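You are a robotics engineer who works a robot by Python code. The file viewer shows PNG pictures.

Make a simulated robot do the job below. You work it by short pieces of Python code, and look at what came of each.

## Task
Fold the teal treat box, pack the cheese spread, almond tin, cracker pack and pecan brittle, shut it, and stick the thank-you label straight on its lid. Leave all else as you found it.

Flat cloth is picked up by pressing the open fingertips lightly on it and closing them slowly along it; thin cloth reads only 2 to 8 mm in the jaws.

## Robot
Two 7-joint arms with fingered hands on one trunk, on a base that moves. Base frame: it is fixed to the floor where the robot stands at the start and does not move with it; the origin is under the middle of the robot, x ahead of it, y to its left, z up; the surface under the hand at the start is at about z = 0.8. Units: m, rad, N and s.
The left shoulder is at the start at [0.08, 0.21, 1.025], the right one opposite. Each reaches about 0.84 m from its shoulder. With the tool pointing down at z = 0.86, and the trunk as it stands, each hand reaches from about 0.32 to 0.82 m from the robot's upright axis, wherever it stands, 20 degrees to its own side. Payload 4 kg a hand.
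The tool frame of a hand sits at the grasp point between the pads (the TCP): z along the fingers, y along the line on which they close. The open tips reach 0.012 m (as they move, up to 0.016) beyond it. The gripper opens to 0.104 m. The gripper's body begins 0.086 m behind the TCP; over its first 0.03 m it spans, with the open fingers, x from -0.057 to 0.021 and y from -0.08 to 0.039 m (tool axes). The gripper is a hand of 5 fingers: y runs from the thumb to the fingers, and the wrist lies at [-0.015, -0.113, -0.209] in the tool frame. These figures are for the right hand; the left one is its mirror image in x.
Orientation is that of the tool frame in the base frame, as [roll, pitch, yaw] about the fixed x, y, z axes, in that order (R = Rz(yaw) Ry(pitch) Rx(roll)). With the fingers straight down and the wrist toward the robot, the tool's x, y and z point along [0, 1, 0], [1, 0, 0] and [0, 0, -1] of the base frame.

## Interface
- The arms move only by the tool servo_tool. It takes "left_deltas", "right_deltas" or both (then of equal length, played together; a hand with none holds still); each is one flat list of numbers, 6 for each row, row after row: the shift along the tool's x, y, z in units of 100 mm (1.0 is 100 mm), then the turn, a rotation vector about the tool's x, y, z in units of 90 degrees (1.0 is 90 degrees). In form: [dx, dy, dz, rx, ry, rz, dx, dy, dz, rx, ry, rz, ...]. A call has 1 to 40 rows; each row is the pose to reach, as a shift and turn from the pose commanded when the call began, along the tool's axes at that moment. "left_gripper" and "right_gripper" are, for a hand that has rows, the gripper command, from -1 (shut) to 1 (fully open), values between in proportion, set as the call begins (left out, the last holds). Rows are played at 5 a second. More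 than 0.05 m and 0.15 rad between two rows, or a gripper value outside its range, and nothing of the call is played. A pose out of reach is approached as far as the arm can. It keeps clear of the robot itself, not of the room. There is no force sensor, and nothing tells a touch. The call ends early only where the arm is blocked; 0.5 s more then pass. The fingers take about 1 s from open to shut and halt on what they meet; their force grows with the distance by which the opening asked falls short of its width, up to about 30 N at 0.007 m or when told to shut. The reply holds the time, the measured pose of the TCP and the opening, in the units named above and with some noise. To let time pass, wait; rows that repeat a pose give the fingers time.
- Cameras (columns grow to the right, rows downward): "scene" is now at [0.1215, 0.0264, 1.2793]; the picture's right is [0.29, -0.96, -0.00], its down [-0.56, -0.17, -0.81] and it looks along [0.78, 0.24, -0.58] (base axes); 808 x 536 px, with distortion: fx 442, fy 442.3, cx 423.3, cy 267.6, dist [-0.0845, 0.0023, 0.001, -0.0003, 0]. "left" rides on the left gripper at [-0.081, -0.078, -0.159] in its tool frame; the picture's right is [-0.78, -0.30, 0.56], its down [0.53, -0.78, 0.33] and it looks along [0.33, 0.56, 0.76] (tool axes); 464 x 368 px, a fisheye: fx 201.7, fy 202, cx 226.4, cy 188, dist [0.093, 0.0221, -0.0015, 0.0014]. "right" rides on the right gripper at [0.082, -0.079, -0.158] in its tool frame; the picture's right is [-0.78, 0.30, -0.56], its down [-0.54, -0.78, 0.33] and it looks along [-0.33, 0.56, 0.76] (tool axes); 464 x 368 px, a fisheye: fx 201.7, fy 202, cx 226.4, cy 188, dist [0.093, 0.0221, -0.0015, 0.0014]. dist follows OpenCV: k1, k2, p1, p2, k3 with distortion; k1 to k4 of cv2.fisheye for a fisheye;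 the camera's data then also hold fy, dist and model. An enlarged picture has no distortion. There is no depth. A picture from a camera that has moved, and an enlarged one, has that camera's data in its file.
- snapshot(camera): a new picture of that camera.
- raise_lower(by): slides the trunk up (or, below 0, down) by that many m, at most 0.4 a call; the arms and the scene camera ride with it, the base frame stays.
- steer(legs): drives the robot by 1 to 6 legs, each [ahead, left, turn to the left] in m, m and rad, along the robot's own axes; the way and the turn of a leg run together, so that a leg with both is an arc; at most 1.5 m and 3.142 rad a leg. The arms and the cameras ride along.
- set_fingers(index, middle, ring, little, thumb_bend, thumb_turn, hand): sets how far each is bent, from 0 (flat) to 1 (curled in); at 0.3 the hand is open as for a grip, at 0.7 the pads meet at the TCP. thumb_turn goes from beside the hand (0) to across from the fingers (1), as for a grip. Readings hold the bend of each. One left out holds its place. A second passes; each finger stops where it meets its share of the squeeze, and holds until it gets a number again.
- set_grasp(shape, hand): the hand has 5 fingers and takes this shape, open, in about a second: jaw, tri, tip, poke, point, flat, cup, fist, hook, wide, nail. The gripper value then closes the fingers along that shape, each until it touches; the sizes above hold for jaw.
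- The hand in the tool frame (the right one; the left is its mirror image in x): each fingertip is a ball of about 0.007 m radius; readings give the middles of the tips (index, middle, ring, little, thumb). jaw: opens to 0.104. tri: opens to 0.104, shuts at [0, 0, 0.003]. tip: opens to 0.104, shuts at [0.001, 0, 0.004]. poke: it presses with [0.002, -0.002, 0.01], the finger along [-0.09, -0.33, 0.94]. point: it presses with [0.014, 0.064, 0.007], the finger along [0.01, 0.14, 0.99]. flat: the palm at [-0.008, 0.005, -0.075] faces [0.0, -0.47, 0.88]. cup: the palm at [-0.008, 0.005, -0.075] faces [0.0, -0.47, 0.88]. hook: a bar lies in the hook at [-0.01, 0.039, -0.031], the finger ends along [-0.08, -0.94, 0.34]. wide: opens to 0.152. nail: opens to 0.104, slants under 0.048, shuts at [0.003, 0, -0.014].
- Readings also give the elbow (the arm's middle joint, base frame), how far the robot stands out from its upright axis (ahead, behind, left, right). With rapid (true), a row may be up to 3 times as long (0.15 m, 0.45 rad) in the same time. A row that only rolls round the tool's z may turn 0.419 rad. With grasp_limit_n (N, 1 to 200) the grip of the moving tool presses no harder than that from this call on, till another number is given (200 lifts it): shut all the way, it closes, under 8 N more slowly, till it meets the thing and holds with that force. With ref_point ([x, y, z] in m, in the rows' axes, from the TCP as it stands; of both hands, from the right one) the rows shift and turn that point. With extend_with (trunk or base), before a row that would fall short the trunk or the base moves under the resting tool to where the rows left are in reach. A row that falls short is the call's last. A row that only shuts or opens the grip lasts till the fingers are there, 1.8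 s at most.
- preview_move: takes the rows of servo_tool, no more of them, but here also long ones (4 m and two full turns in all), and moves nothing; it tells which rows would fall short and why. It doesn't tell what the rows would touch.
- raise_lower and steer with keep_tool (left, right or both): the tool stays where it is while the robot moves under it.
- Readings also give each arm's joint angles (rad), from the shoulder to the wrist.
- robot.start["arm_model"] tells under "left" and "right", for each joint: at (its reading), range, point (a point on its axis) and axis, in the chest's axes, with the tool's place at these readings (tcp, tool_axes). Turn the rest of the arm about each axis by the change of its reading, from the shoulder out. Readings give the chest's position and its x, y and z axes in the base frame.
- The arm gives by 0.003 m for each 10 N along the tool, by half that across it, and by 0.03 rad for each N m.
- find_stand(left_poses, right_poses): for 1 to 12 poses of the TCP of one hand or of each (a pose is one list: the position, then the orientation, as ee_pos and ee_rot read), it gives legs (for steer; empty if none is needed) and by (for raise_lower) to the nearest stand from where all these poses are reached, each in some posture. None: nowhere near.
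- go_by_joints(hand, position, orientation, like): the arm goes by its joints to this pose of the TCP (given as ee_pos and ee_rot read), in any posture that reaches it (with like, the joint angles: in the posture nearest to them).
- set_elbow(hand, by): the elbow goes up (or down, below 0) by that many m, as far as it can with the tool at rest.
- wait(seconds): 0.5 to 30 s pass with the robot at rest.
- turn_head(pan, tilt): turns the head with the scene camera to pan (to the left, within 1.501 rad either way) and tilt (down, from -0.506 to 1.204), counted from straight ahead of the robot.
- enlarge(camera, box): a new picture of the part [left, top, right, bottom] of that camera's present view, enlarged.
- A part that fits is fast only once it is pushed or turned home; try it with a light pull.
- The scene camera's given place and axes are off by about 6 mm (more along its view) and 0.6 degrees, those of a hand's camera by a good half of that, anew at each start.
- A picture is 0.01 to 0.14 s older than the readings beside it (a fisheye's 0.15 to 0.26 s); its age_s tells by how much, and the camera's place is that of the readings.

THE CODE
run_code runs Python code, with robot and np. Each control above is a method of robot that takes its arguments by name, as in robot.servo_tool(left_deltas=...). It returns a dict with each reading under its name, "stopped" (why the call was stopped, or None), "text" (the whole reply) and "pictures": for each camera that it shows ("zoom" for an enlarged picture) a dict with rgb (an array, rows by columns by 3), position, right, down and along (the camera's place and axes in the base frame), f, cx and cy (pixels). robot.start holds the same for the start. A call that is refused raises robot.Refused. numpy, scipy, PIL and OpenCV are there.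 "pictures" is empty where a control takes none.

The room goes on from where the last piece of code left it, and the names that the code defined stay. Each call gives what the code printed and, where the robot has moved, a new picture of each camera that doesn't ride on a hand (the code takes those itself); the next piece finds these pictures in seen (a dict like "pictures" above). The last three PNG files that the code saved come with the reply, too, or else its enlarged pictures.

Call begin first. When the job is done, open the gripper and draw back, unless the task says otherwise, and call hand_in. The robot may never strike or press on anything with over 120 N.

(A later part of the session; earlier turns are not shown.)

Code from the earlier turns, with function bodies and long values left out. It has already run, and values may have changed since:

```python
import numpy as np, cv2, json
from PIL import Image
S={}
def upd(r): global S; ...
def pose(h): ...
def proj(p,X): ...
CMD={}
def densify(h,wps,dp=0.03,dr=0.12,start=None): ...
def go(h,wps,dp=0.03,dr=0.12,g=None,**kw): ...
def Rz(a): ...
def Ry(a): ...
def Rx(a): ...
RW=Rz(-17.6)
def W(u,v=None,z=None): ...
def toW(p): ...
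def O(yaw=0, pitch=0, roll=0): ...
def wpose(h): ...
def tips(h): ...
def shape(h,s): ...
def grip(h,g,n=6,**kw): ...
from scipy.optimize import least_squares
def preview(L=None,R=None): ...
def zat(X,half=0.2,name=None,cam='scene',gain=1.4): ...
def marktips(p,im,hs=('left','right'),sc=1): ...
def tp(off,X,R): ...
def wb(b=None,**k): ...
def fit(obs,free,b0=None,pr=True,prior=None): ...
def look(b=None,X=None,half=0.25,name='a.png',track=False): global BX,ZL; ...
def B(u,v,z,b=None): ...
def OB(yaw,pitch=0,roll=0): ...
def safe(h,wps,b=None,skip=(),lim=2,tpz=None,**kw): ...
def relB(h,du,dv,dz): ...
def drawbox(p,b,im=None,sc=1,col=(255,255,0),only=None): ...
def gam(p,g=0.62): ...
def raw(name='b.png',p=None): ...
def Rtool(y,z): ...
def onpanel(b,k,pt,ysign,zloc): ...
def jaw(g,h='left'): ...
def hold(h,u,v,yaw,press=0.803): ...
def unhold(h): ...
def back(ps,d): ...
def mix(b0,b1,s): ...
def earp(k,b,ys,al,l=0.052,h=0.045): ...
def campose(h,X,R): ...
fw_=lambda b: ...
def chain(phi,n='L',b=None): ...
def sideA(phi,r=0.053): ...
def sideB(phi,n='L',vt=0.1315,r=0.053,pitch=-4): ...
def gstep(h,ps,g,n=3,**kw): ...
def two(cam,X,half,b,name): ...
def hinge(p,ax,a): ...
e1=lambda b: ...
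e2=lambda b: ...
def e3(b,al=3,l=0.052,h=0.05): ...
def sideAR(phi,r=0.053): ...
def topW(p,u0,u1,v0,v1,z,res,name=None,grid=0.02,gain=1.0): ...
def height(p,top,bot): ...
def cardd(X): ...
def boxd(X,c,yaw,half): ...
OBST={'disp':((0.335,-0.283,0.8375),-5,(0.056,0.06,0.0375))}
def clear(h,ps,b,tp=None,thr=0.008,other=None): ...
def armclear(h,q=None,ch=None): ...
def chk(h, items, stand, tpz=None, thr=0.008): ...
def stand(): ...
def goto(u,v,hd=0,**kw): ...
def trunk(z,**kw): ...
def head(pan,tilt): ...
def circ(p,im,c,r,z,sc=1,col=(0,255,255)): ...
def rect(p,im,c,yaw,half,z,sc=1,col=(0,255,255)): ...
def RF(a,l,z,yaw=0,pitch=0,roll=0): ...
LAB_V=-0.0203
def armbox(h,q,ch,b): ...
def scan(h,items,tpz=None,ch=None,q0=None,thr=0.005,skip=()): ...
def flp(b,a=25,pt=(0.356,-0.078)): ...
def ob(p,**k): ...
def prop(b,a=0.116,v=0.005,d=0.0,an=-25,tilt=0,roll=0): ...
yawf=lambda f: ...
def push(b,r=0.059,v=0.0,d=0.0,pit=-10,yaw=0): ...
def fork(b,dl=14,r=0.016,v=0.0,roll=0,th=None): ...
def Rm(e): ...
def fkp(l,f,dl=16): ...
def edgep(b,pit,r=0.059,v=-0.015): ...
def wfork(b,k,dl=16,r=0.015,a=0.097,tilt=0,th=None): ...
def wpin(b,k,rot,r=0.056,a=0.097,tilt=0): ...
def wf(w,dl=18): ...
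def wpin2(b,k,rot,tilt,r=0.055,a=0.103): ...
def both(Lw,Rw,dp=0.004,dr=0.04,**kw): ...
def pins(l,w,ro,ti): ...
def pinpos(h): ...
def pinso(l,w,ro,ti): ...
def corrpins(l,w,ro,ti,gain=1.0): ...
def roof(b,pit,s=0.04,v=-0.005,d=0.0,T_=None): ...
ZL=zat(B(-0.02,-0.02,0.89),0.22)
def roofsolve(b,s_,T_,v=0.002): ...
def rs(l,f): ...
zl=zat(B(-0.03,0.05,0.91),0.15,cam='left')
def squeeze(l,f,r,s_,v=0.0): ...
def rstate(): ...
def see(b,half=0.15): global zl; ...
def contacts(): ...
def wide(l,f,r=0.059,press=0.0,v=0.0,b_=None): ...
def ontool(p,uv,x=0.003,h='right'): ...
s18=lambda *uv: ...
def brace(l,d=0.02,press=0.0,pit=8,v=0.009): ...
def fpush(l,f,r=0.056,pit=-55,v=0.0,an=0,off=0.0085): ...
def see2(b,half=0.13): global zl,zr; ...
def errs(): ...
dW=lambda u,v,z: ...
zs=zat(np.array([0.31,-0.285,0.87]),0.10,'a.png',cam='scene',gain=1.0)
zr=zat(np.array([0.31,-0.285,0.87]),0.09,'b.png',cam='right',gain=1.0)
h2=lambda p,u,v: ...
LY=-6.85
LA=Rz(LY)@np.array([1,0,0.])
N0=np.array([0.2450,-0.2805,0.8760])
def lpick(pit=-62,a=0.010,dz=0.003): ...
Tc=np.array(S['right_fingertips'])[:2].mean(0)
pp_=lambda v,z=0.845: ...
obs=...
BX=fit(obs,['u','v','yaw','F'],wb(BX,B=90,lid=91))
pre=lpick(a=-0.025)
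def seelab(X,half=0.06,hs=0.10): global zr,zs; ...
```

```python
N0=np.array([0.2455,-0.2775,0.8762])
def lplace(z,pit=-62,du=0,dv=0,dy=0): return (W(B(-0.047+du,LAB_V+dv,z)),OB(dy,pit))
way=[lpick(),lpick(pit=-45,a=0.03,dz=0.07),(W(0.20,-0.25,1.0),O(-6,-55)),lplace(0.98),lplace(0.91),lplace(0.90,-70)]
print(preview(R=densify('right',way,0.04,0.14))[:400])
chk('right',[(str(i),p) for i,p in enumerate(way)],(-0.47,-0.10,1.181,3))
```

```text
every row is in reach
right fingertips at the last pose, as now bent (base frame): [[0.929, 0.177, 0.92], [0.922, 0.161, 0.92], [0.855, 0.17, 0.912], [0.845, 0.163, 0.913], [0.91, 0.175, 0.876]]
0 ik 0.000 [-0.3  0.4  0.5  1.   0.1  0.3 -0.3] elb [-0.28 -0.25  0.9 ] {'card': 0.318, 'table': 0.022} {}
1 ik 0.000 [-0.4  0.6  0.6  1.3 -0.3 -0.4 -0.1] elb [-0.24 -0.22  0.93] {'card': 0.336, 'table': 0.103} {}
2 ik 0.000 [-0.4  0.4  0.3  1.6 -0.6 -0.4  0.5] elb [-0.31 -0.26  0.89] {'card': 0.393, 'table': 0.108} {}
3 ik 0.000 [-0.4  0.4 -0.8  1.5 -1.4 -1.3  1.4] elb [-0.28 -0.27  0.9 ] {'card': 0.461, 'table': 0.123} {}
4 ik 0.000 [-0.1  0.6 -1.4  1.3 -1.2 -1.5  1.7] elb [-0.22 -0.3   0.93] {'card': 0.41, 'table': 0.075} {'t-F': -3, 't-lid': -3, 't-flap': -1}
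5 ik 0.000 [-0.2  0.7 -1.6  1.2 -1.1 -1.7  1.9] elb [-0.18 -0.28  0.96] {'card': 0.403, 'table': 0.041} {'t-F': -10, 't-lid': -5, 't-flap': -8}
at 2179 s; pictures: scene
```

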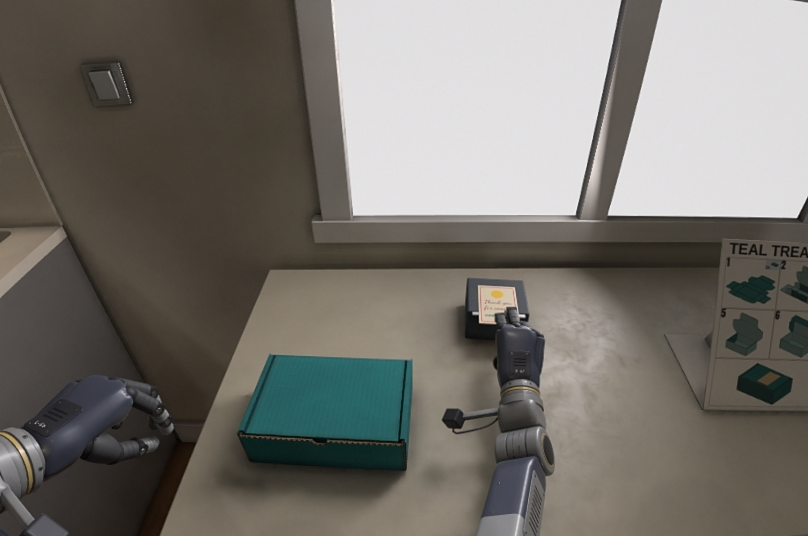

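```python
go('right',[lpick(a=-0.012,dz=0.003),lpick(a=0.010,dz=0.003)],dp=0.005)
grip('right',-0.72,n=5,grasp_limit_n=15)
print(S['right_fingertips'],((tips('right')-N0)@Rz(LY)).round(4))
seelab(N0+[0.01,0,0],half=0.05)
```

```text
right err mm [ 0.1  0.7 -1.5] rot deg [-0.   0.1 -0. ] gap 0.0311
[[0.0078, 0.0152, 0.0045], [-0.0072, 0.0139, 0.0031], [-0.025, -0.0074, -0.0549], [-0.0352, -0.0074, -0.0611], [-0.0007, -0.0147, 0.0029]] [[ 0.0213  0.0081  0.0127]
 [ 0.0195 -0.0069  0.0122]
 [-0.0417 -0.0247  0.0207]
 [-0.0472 -0.0349  0.0237]
 [ 0.0058 -0.0004 -0.0129]]
at 2183 s; pictures: scene, b.png, a.png
```

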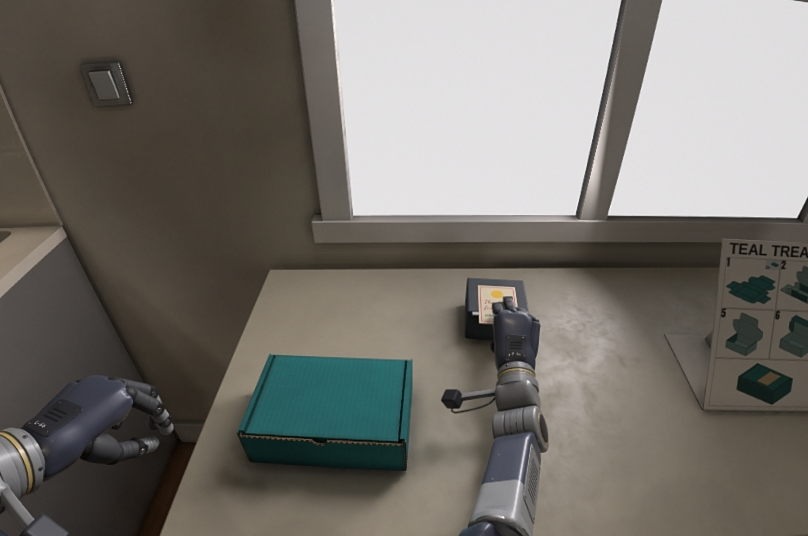

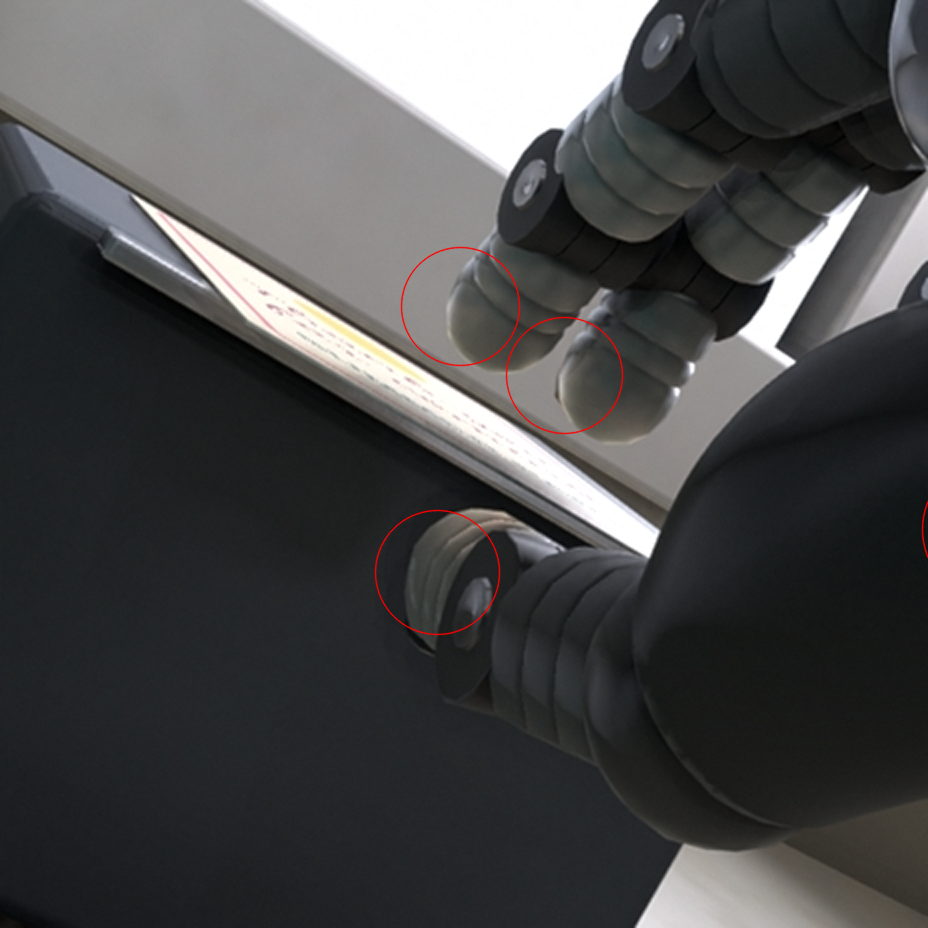

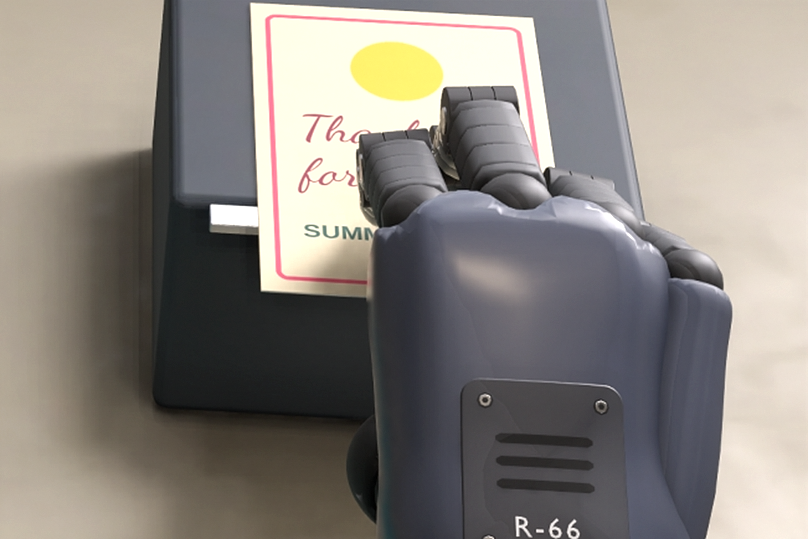

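```python
go('right',[lpick(a=0.012,dz=0.0045)],dp=0.002)
grip('right',-0.85,n=4); grip('right',-1,n=8)
print(S['right_finger_gap'],S['right_fingertips'],((tips('right')-N0)@Rz(LY)).round(4),errs())
seelab(N0+[0.01,0,0],half=0.05)
```

```text
right err mm [-0.1  0.2  0.7] rot deg [-0.   0.1 -0. ] gap 0.0146
0.0044 [[0.0089, 0.0061, 0.0027], [-0.0085, 0.0078, 0.0037], [-0.0254, -0.0041, -0.0651], [-0.0371, -0.0059, -0.0687], [0.0008, -0.0045, 0.0019]] [[ 0.0169  0.0082  0.0094]
 [ 0.0186 -0.0092  0.0105]
 [-0.0478 -0.026   0.0321]
 [-0.0519 -0.0377  0.0323]
 [ 0.0112  0.0001  0.0004]] [array([-1.9, -0.3,  0.8]), array([-0.4, -0.7,  0.8])]
at 2187 s; pictures: scene, b.png, a.png
```

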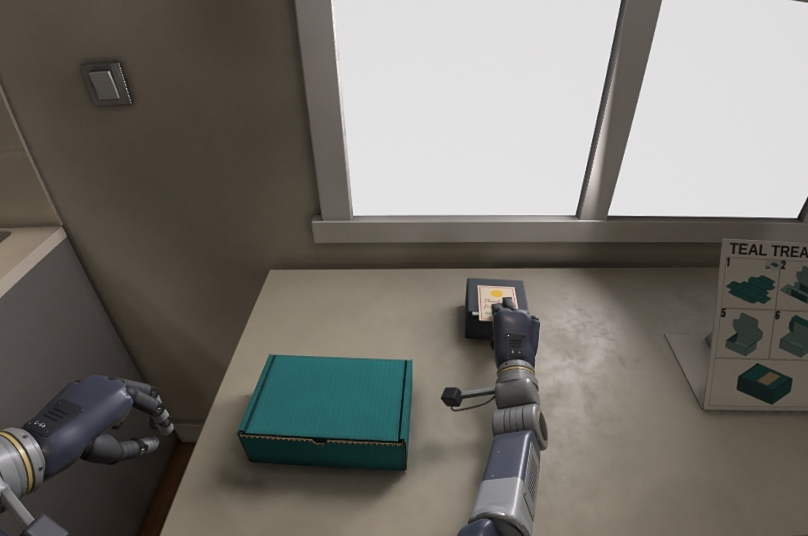

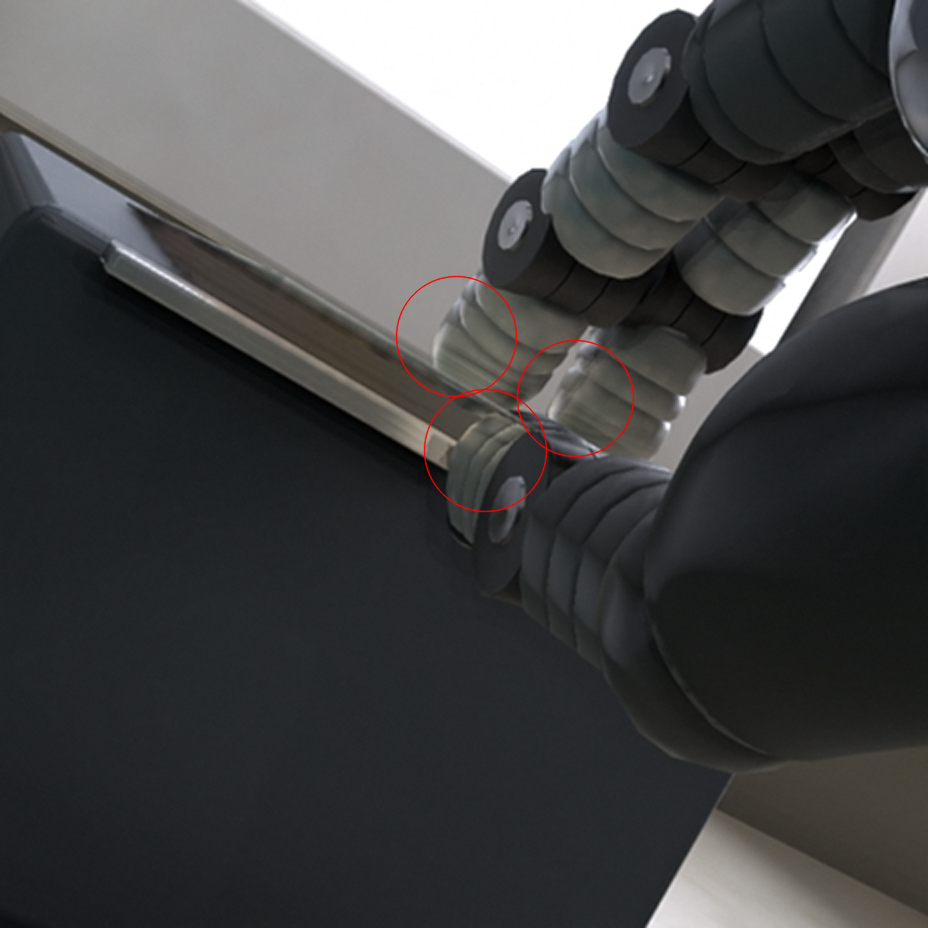

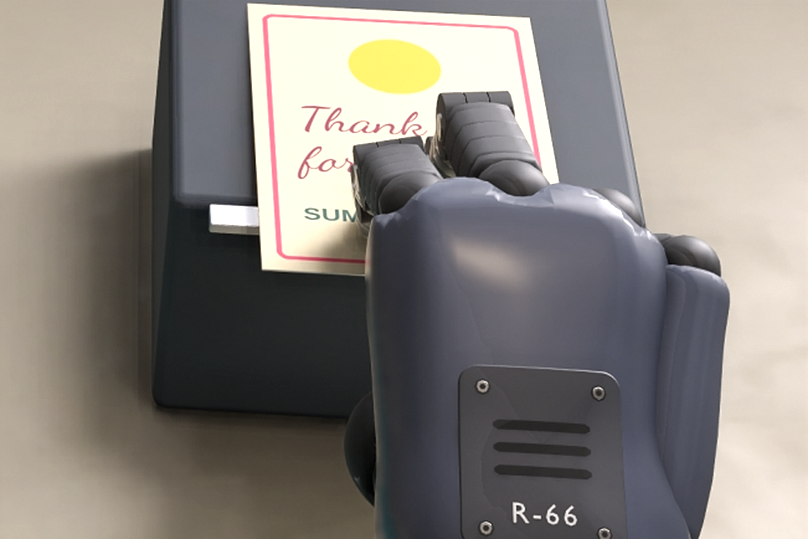

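```python
go('right',[lpick(a=0.0135,dz=0.025)],dp=0.004)
print(S['right_finger_gap'],S['right_fingertips'],errs())
seelab(N0+[0.04,0,0.01],half=0.08,hs=0.13)
```

```text
right err mm [-1.6 -0.3 -0.3] rot deg [-0.2  0.2 -0.1] gap 0.0043
0.0043 [[0.0075, 0.0072, 0.0036], [-0.0089, 0.0068, 0.0031], [-0.0254, -0.0041, -0.0651], [-0.0372, -0.0047, -0.071], [0.0, -0.0038, 0.0008]] [array([-1.8, -0.3,  0.7]), array([-1.6, -0.3, -0.3])]
at 2189 s; pictures: scene, b.png, a.png
```

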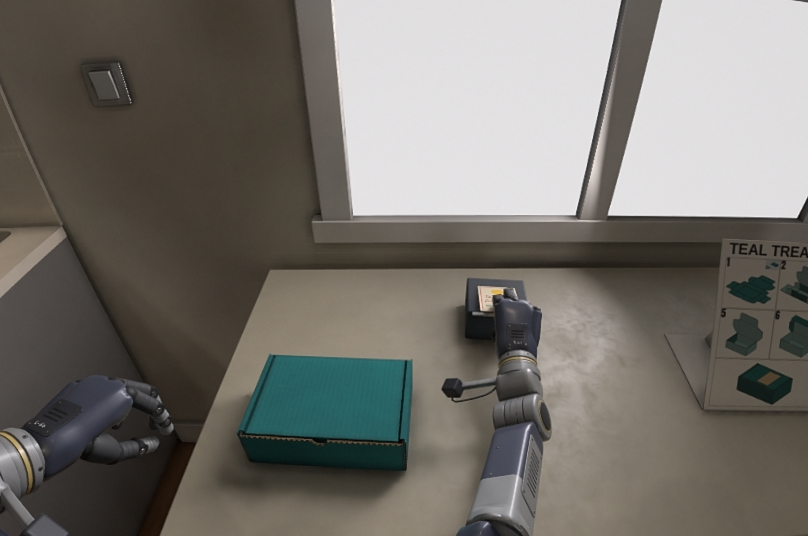

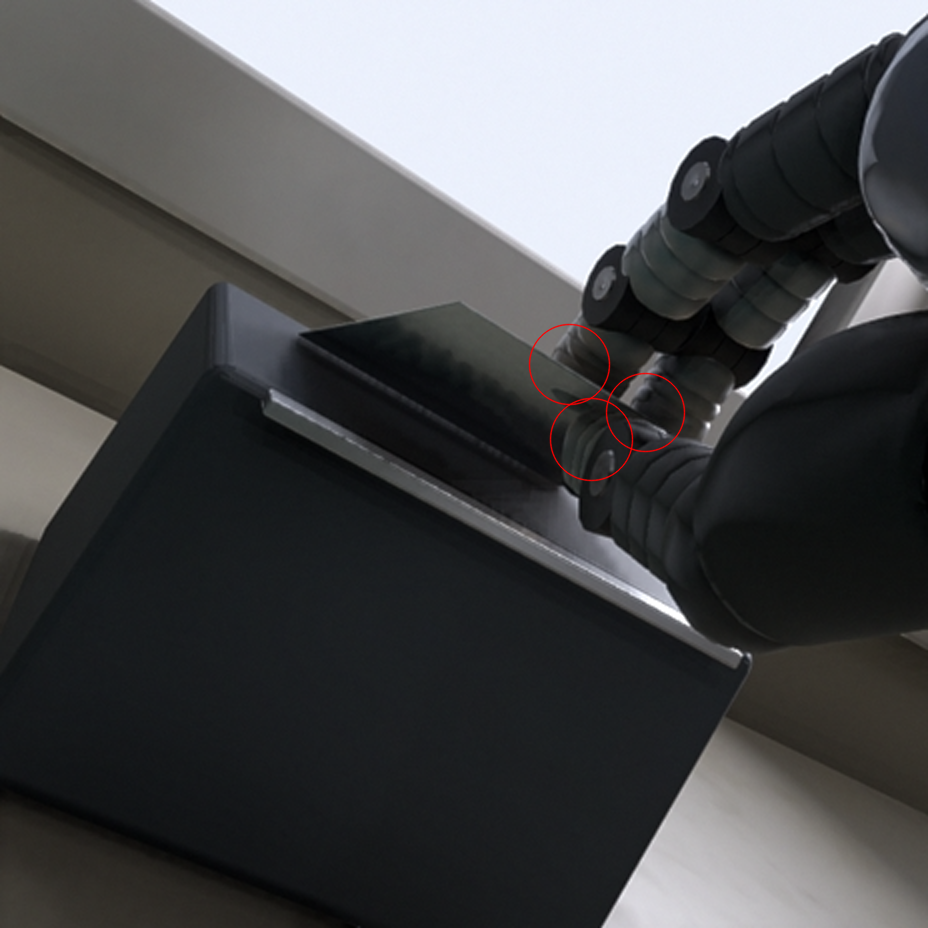

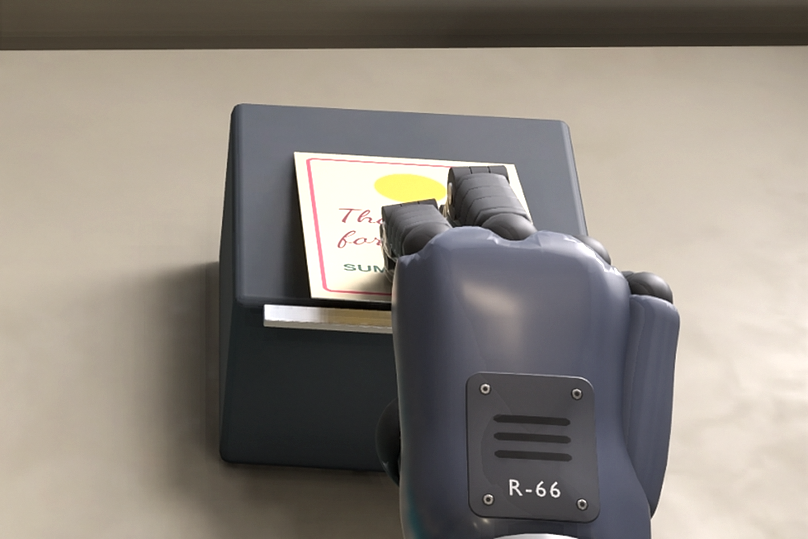

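```python
go('right',[lpick(a=0.018,dz=0.05),lpick(a=0.02,dz=0.10)],dp=0.006)
print(S['right_finger_gap'],S['right_fingertips'],errs())
seelab(N0+[0.05,0,0.07],half=0.10,hs=0.15)
```

```text
right err mm [-0.8  0.1 -0.4] rot deg [-0.2  0.1 -0. ] gap 0.0041
0.0041 [[0.0075, 0.0072, 0.0036], [-0.0089, 0.0062, 0.0033], [-0.0254, -0.0041, -0.0651], [-0.0372, -0.0047, -0.071], [0.0005, -0.0033, 0.0005]] [array([-1.8, -0.3,  0.7]), array([-0.8,  0.1, -0.4])]
at 2192 s; pictures: scene, b.png, a.png
```

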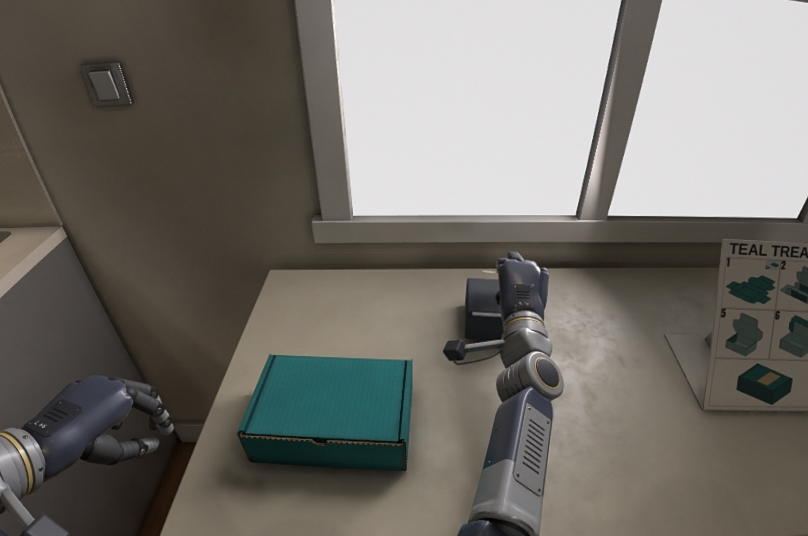

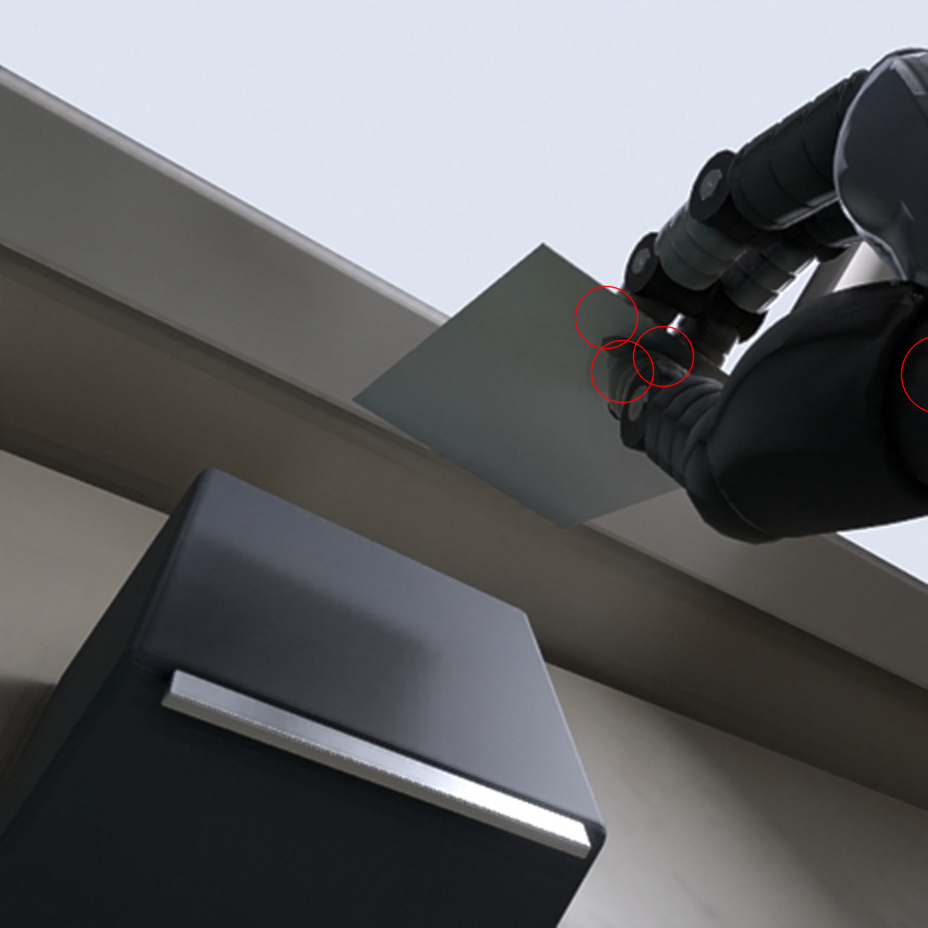

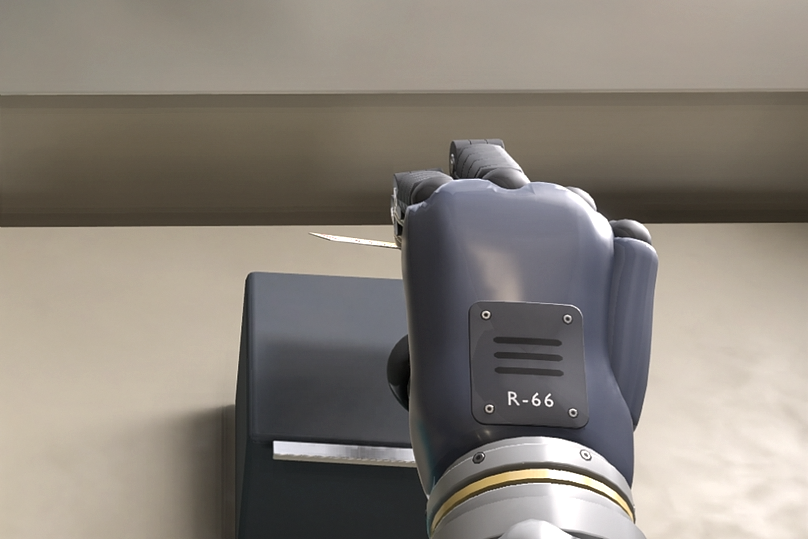

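```python
LW,LL=0.076,0.1137
def labpts(P,R):  # P: centre, R: columns = length axis (to far end), left axis, normal
    return {k:P+R@np.array([a*LL/2,b*LW/2,0]) for k,(a,b) in dict(NL=(-1,1),NR=(-1,-1),FR=(1,-1),FL=(1,1)).items()}
def labfit(obs,P0,ypr0,pr=True):
    def mk(x): return x[:3]*0.001,Rz(x[3])@Ry(x[4])@Rx(x[5])
    def f(x):
        C=labpts(*mk(x)); out=[]
        for p,k,uv in obs:
            if k in C: out+=list(proj(p,W(C[k]))[0]-uv)
            else:
                a,b=k.split('-'); U=proj(p,np.array([W(C[a]),W(C[b])])); d=U[1]-U[0]; d/=np.linalg.norm(d); out.append(d[0]*(uv[1]-U[0][1])-d[1]*(uv[0]-U[0][0]))
        return np.array(out)
    x0=np.r_[np.array(P0)*1000,ypr0]; s=least_squares(lambda x:np.r_[f(x),(x-x0)*0.01],x0)
    if pr: print('centre',(s.x[:3]/1000).round(4),'yaw,pitch,roll',s.x[3:].round(1),'res',f(s.x).round(1))
    return mk(s.x)
hh=lambda *uv:(np.array(uv)+0.5)/2-0.5
Pl,Rl=labfit([(zr,'NL',hh(543,243)),(zr,'FL',hh(353,400)),(zr,'FR',hh(566,528)),(zr,'FR-NR',hh(675,490)),(zr,'NL-NR',hh(620,294))],N0+[0.06,0,0.08],[LY,30,0])
P,R=pose('right'); print({k:(R.T@(W(v)-P)).round(4) for k,v in labpts(Pl,Rl).items()})
lpin=lambda z,u=0.047,hd=-90,pit=0,v=LAB_V:(W(B(u,v,z)),OB(hd,pit))
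for st in [(-0.47,0.02,1.181,-15),(-0.48,0.08,1.18,-20),(-0.50,0.05,1.18,-20)]:
    print(st); chk('right',[('pl',lplace(0.92)),('hi',lplace(1.0))],st); chk('left',[('pin',lpin(0.90)),('up',lpin(1.0))],st)
```

```text
centre [ 0.2995 -0.2897  0.9525] yaw,pitch,roll [-7.2 34.9  3.6] res [ 0.4 -0.5 -0.2  0.   0.3  0.1  0.2 -0.7]
{'NL': array([ 0.0325,  0.0056, -0.0135]), 'NR': array([-0.0433,  0.0005, -0.0143]), 'FR': array([-0.0437, -0.013 ,  0.0986]), 'FL': array([ 0.0322, -0.0079,  0.0994])}
(-0.47, 0.02, 1.181, -15)
pl ik 0.000 [ 0.1  0.5 -1.5  1.5 -1.2 -1.2  1.7] elb [-0.32 -0.27  0.92] {'card': 0.492, 'table': 0.084} {}
hi ik 0.000 [ 0.1  0.7 -1.5  1.7 -1.  -1.3  1.5] elb [-0.28 -0.28  0.95] {'card': 0.462, 'table': 0.15} {}
pin ik 0.000 [ 0.4  1.1 -0.9  0.9  1.4 -1.4 -1.1] elb [-0.08  0.26  1.05] {'card': 0.694, 'table': 0.191} {'m-lid': 6, 't-lid': 7, 'i-lid': 5}
up ik 0.000 [ 0.4  1.3 -0.8  0.9  1.4 -1.6 -1. ] elb [-0.06  0.26  1.09] {'card': 0.708, 'table': 0.233} {}
(-0.48, 0.08, 1.18, -20)
pl ik 0.000 [ 0.2  0.4 -1.5  1.5 -1.3 -1.   1.7] elb [-0.38 -0.23  0.91] {'card': 0.564, 'table': 0.084} {}
hi ik 0.000 [ 0.2  0.6 -1.4  1.7 -1.  -1.1  1.5] elb [-0.34 -0.25  0.93] {'card': 0.529, 'table': 0.155} {}
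pin ik 0.000 [ 0.4  1.2 -0.9  0.9  1.4 -1.4 -1. ] elb [-0.07  0.28  1.05] {'card': 0.694, 'table': 0.195} {'m-lid': 6, 't-lid': 7, 'i-lid': 5}
up ik 0.000 [ 0.4  1.3 -0.8  0.9  1.4 -1.6 -0.9] elb [-0.05  0.28  1.09] {'card': 0.708, 'table': 0.237} {}
(-0.5, 0.05, 1.18, -20)
pl ik 0.000 [ 0.   0.6 -1.4  1.4 -1.2 -1.1  1.8] elb [-0.36 -0.25  0.92] {'card': 0.54, 'table': 0.084} {}
hi ik 0.000 [ 0.   0.7 -1.4  1.6 -1.  -1.1  1.5] elb [-0.32 -0.26  0.95] {'card': 0.51, 'table': 0.156} {}
pin ik 0.000 [ 0.4  1.2 -0.9  0.8  1.4 -1.4 -1.1] elb [-0.09  0.26  1.05] {'card': 0.694, 'table': 0.199} {'m-lid': 6, 't-lid': 7, 'i-lid': 5}
up ik 0.000 [ 0.4  1.3 -0.8  0.8  1.4 -1.6 -1. ] elb [-0.07  0.25  1.1 ] {'card': 0.708, 'table': 0.241} {}
at 2192 s; pictures: none, as the robot has not moved
```

```python
safe('right',[(W(0.20,-0.26,1.02),O(-6,-62)),(W(0.10,-0.17,1.02),O(10,-62))],dp=0.015,dr=0.06)
goto(-0.49,0.05,-16)
head(0.25,0.72)
print(wpose('right'),wpose('left'))
safe('right',[lplace(1.0,pit=-68)],dp=0.015,dr=0.06)
print(S['right_finger_gap'],S['right_fingertips'],S['right_joint angles'],toW(S['right_elbow']))
look(BX,X=B(0,0,0.90),half=0.2)
zr=zat(B(0.0,-0.02,0.93),0.15,cam='right',gain=1.1); Image.fromarray(cv2.resize(np.asarray(zr['rgb']),None,fx=2,fy=2,interpolation=cv2.INTER_CUBIC)).save('b.png')
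```

```text
right err mm [-0.2  1.1  1.6] rot deg [-0.1  0.  -0.4] gap 0.0029
None [] (array([-0.491,  0.047,  1.183]), -15.3)
(array([ 0.0293, -0.1982,  1.0197]), array([[ 0.1481,  0.4647,  0.873 ],
       [ 0.989 , -0.0696, -0.1307],
       [ 0.    ,  0.8827, -0.4699]])) (array([-0.0078,  0.188 ,  1.0021]), array([[ 0.616 ,  0.7141,  0.3327],
       [ 0.7878, -0.5573, -0.2625],
       [-0.002 ,  0.4238, -0.9058]]))
right err mm [-1.3 -0.7  1.2] rot deg [-0.2  0.3  0. ] gap 0.0029
0.0029 [[0.0077, 0.0078, 0.003], [-0.0089, 0.0058, 0.0024], [-0.0254, -0.0041, -0.0651], [-0.0372, -0.0047, -0.071], [-0.0006, -0.0039, 0.001]] [-1.583, 0.316, 0.929, 1.602, 1.161, 0.433, -1.527] [-0.4676 -0.0937  0.8913]
at 2203 s; pictures: scene, a.png, b.png
```

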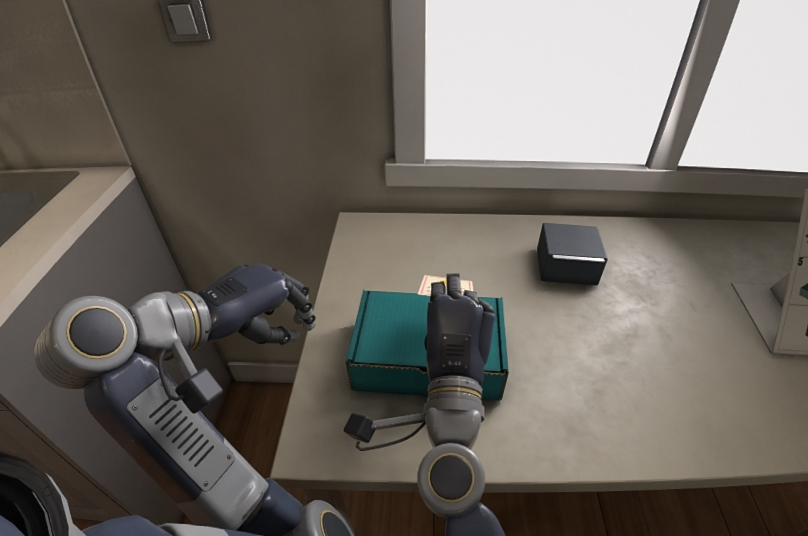

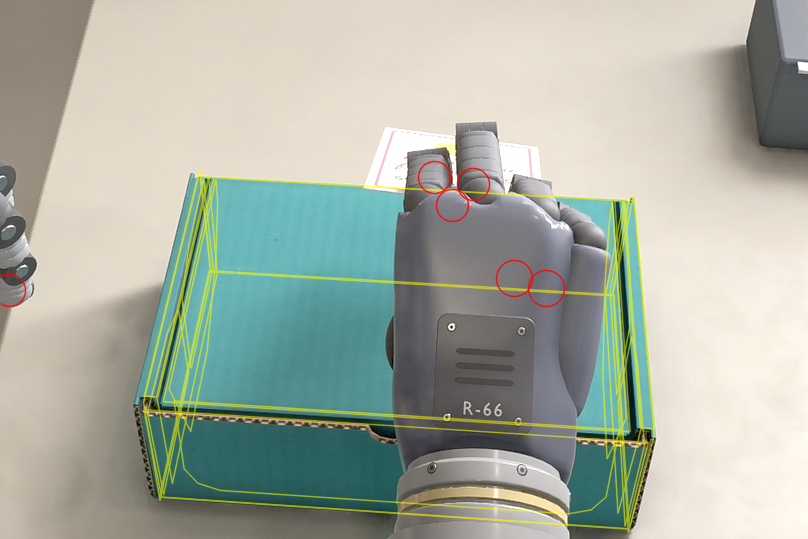

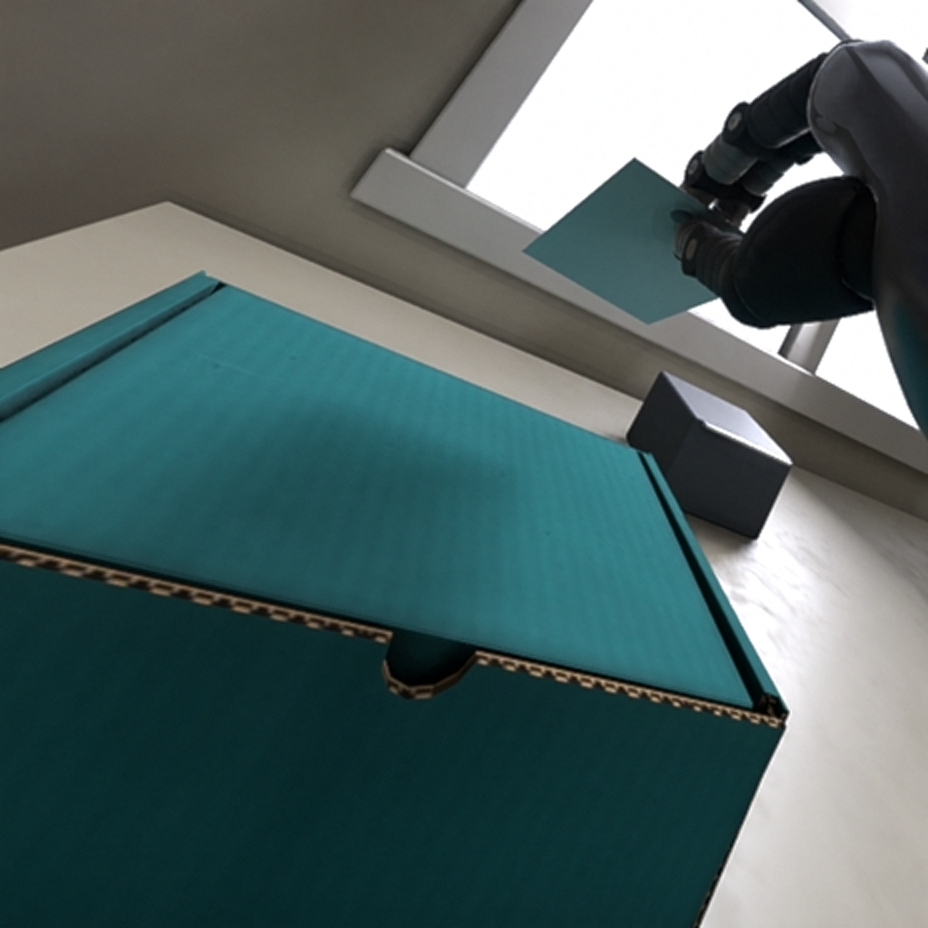

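```python
shape('left','tip'); grip('left',-0.3); print(S['left_fingertips'])
safe('right',[lplace(0.945,pit=-70,du=0.002)],dp=0.01,dr=0.05)
safe('left',[(W(B(0.04,0.14,1.03)),OB(-65,-12)),lpin(0.99,u=0.09,v=0.0),lpin(0.95,u=0.085,v=-0.01)],dp=0.02)
def seeall():
    global zl,zr,ZS
    zl=zat(B(0.0,-0.02,0.89),0.135,cam='left',gain=1.0); Image.fromarray(cv2.resize(np.asarray(zl['rgb']),None,fx=2,fy=2,interpolation=cv2.INTER_CUBIC)).save('b.png')
    zr=zat(B(0.0,-0.02,0.89),0.10,cam='right',gain=1.1); Image.fromarray(cv2.resize(np.asarray(zr['rgb']),None,fx=2,fy=2,interpolation=cv2.INTER_CUBIC)).save('c.png')
    ZS=zat(B(0.0,0.0,0.88),0.16,'a.png',gain=1.0)
seeall()
```

```text
[[-0.0006, 0.0249, 0.0038], [0.0097, -0.0042, -0.0475], [0.025, -0.0068, -0.0552], [0.0359, -0.008, -0.0612], [-0.0003, -0.0266, 0.0034]]
right err mm [-2.9 -1.3  0.2] rot deg [-0.2  0.3 -0. ] gap 0.0033
left err mm [-0.3  1.6  3.8] rot deg [-0.2 -0.1  0. ] gap 0.0342
at 2214 s; pictures: scene, b.png, c.png, a.png
```

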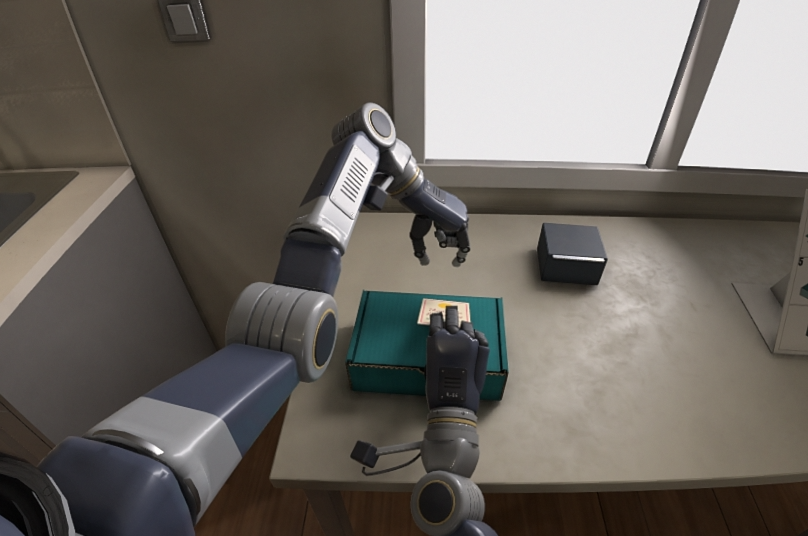

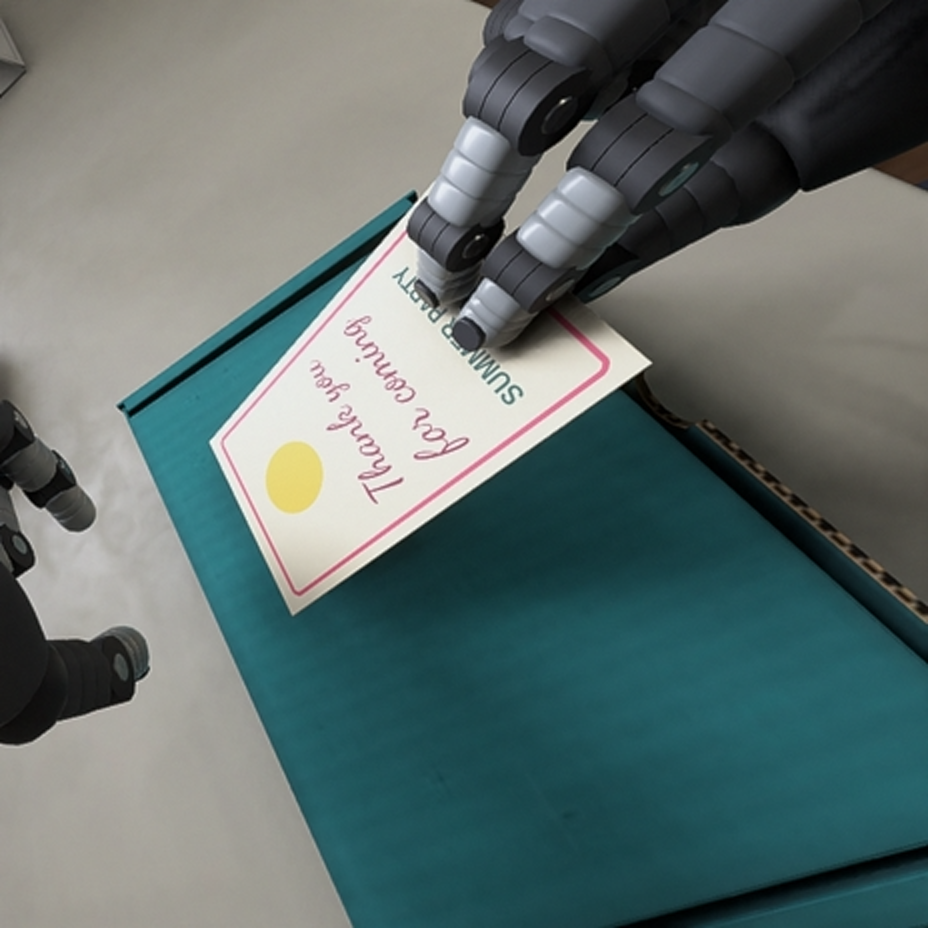

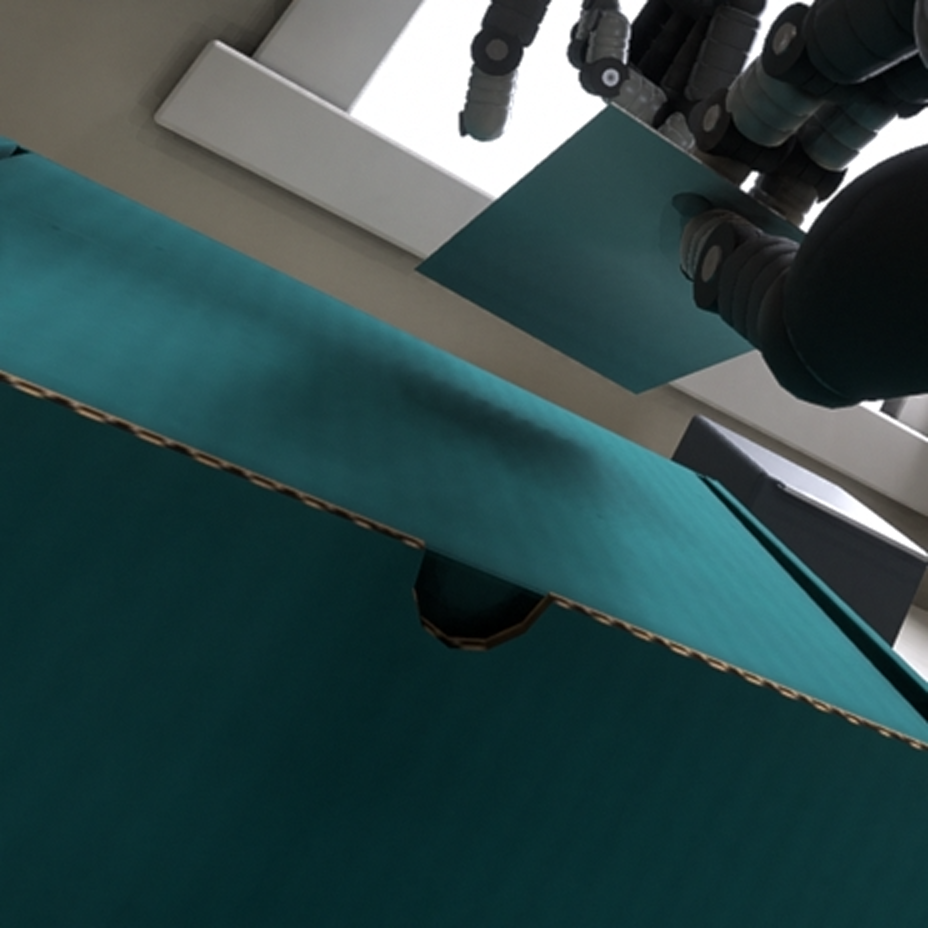

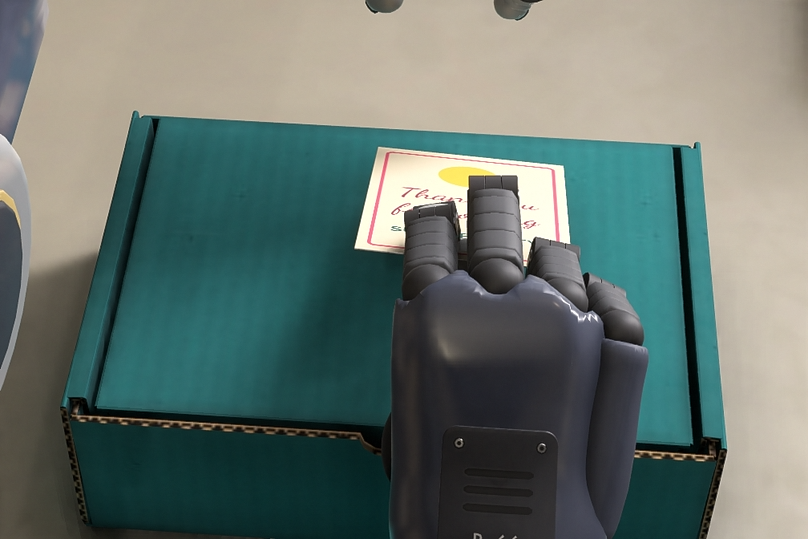

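```python
def rectfit(obs,P0,ypr0,dims,pr=True,wt=(0.01,)*6):
    L_,W_=dims
    def pts(P,R): return {k:P+R@np.array([a*L_/2,b*W_/2,0]) for k,(a,b) in dict(NL=(-1,1),NR=(-1,-1),FR=(1,-1),FL=(1,1)).items()}
    def mk(x): return x[:3]*0.001,Rz(x[3])@Ry(x[4])@Rx(x[5])
    def f(x):
        C=pts(*mk(x)); out=[]
        for p,k,uv in obs:
            if k in C: out+=list(proj(p,W(C[k]))[0]-uv)
            else:
                a,b=k.split('-'); U=proj(p,np.array([W(C[a]),W(C[b])])); d=U[1]-U[0]; d/=np.linalg.norm(d); out.append(d[0]*(uv[1]-U[0][1])-d[1]*(uv[0]-U[0][0]))
        return np.array(out)
    x0=np.r_[np.array(P0)*1000,ypr0]; s=least_squares(lambda x:np.r_[f(x),(x-x0)*np.array(wt)],x0)
    if pr: print('  centre',(s.x[:3]/1000).round(4),'ypr',s.x[3:].round(1),'res',f(s.x).round(1))
    return mk(s.x)
A_r=lambda *uv:np.array(uv,float)
lidO={'s':[(ZS,'FL',A_r(158,120)),(ZS,'FR',A_r(673,146)),(ZS,'NL',A_r(96,409)),(ZS,'NR',A_r(693,443))],
 'l':[(zl,'FR',hh(131,417)),(zl,'FL-FR',hh(241,680)),(zl,'FL-FR',hh(352,925)),(zl,'FR-NR',hh(240,346)),(zl,'FR-NR',hh(330,281)),(zl,'FL-NL',hh(800,893)),(zl,'FL-NL',hh(925,861)),(zl,'NL-NR',hh(760,520)),(zl,'NL-NR',hh(920,657))]}
labO={'s':[(ZS,'FL',A_r(378,148)),(ZS,'FR',A_r(564,165)),(ZS,'NL',A_r(355,249)),(ZS,'FR-NR',A_r(570,235))],
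 'l':[(zl,'FL',hh(294,615)),(zl,'FR',hh(209,441)),(zl,'NL',hh(652,363)),(zl,'FR-NR',hh(400,219)),(zl,'NL-NR',hh(590,309))],
 'r':[(zr,'FL',hh(416,269)),(zr,'FR',hh(637,394)),(zr,'NL',hh(610,104)),(zr,'FR-NR',hh(745,353)),(zr,'NL-NR',hh(740,190))]}
LID={};LB={}
for k in 'sl':
    print('lid',k); LID[k]=rectfit(lidO[k],B(0.002,0,0.880),[BX['yaw'],0,0],(0.149,0.220),wt=(0.01,0.01,0.01,0.01,0.3,1))
for k in 'slr':
    print('label',k); LB[k]=rectfit(labO[k],B(0,-0.02,0.92),[BX['yaw'],27,3],(LL,LW))
print('all'); LB['a']=rectfit(labO['s']+labO['l']+labO['r'],B(0,-0.02,0.92),[BX['yaw'],27,3],(LL,LW)); LID['a']=rectfit(lidO['s']+lidO['l'],B(0.002,0,0.880),[BX['yaw'],0,0],(0.149,0.220))
for k in 'sla': print(k,{n:(LID[k][1].T@(x-LID[k][0])).round(4) for n,x in labpts(*LB[k]).items()})
```

```text
lid s
  centre [0.0939 0.014  0.8802] ypr [-4.6 -1.2 -0.2] res [ 0.8  0.1 -0.9 -0.3 -0.5 -0.2  0.6  0.4]
lid l
  centre [0.0956 0.0194 0.8832] ypr [-5.2 -1.1  0.6] res [-0.8  1.  -1.2  0.6  0.9 -0.7  0.2 -0.1 -1.6  1.1]
label s
  centre [ 0.0863 -0.0093  0.9259] ypr [-5.5 27.5  1.6] res [ 0.2 -0.  -0.2  0.  -0.1  0.   0.2]
label l
  centre [ 0.086  -0.0058  0.928 ] ypr [-5.7 27.9  1.6] res [-0. -0.  0.  0.  0. -0.  0.  0.]
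label r
  centre [ 0.0856 -0.0113  0.9261] ypr [-5.4 27.5  2.3] res [-0.1  0.   0.2  0.   0.2 -0.2  0.1 -0.3]
all
  centre [ 0.0849 -0.0091  0.9261] ypr [-5.6 27.1  2.3] res [ 0.1  0.2 -0.2  2.4 -0.6  2.7 -0.4 -1.6 -4.6 -0.3 -2.7 -4.7 -4.7  1.4 -0.3 -2.9 -2.2 -1.9 -1.6 -4.5 -2.4  2.2 -1.1]
  centre [0.0943 0.0167 0.8809] ypr [-5.2 -1.  -0.4] res [-3.4 -2.5 -5.4 -0.2 -9.6 -4.7 -8.7 -0.1 -0.6 -1.4 -3.7 -3.2  2.9  1.6 10.8 11.1 -1.8  1.4]
s {'NL': array([-0.0536,  0.0147,  0.0741]), 'NR': array([-0.0558, -0.0612,  0.072 ]), 'FR': array([ 0.0439, -0.0626,  0.0174]), 'FL': array([0.0462, 0.0133, 0.0196])}
l {'NL': array([-0.0553,  0.0131,  0.0733]), 'NR': array([-0.0569, -0.0628,  0.0722]), 'FR': array([ 0.0425, -0.0642,  0.017 ]), 'FL': array([0.0442, 0.0118, 0.0182])}
a {'NL': array([-0.0555,  0.0112,  0.0734]), 'NR': array([-0.0574, -0.0647,  0.0702]), 'FR': array([ 0.043 , -0.065 ,  0.0168]), 'FL': array([0.0449, 0.0109, 0.02  ])}
at 2214 s; pictures: none, as the robot has not moved
```

```python
RB=RW@Rz(-4.9)
def movelab(piv,d,ypr):
    # rigid move of the right hand: turn about piv (W) in box axes, then shift d (box axes)
    p,R=CMD['right']; Q=RB@Rz(ypr[0])@Ry(ypr[1])@Rx(ypr[2])@RB.T; c=W(piv)
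    return (c+Q@(p-c)+RB@np.array(d),Q@R)
C=labpts(*LB['s']); FE_=(C['FL']+C['FR'])/2
tgt=movelab(FE_,(0.0115,0.0045,-0.0125),(0.7,0,-1.5))
safe('right',[tgt],dp=0.004,dr=0.02)
upd(robot.wait(seconds=0.7)); print(errs()); seeall()
```

```text
right err mm [-3.6 -1.   1.6] rot deg [-0.1 -0.2  0. ] gap 0.0043
[array([-0.3,  1.7,  3.5]), array([-2.8, -1.1,  0.2])]
at 2216 s; pictures: scene, b.png, c.png, a.png
```

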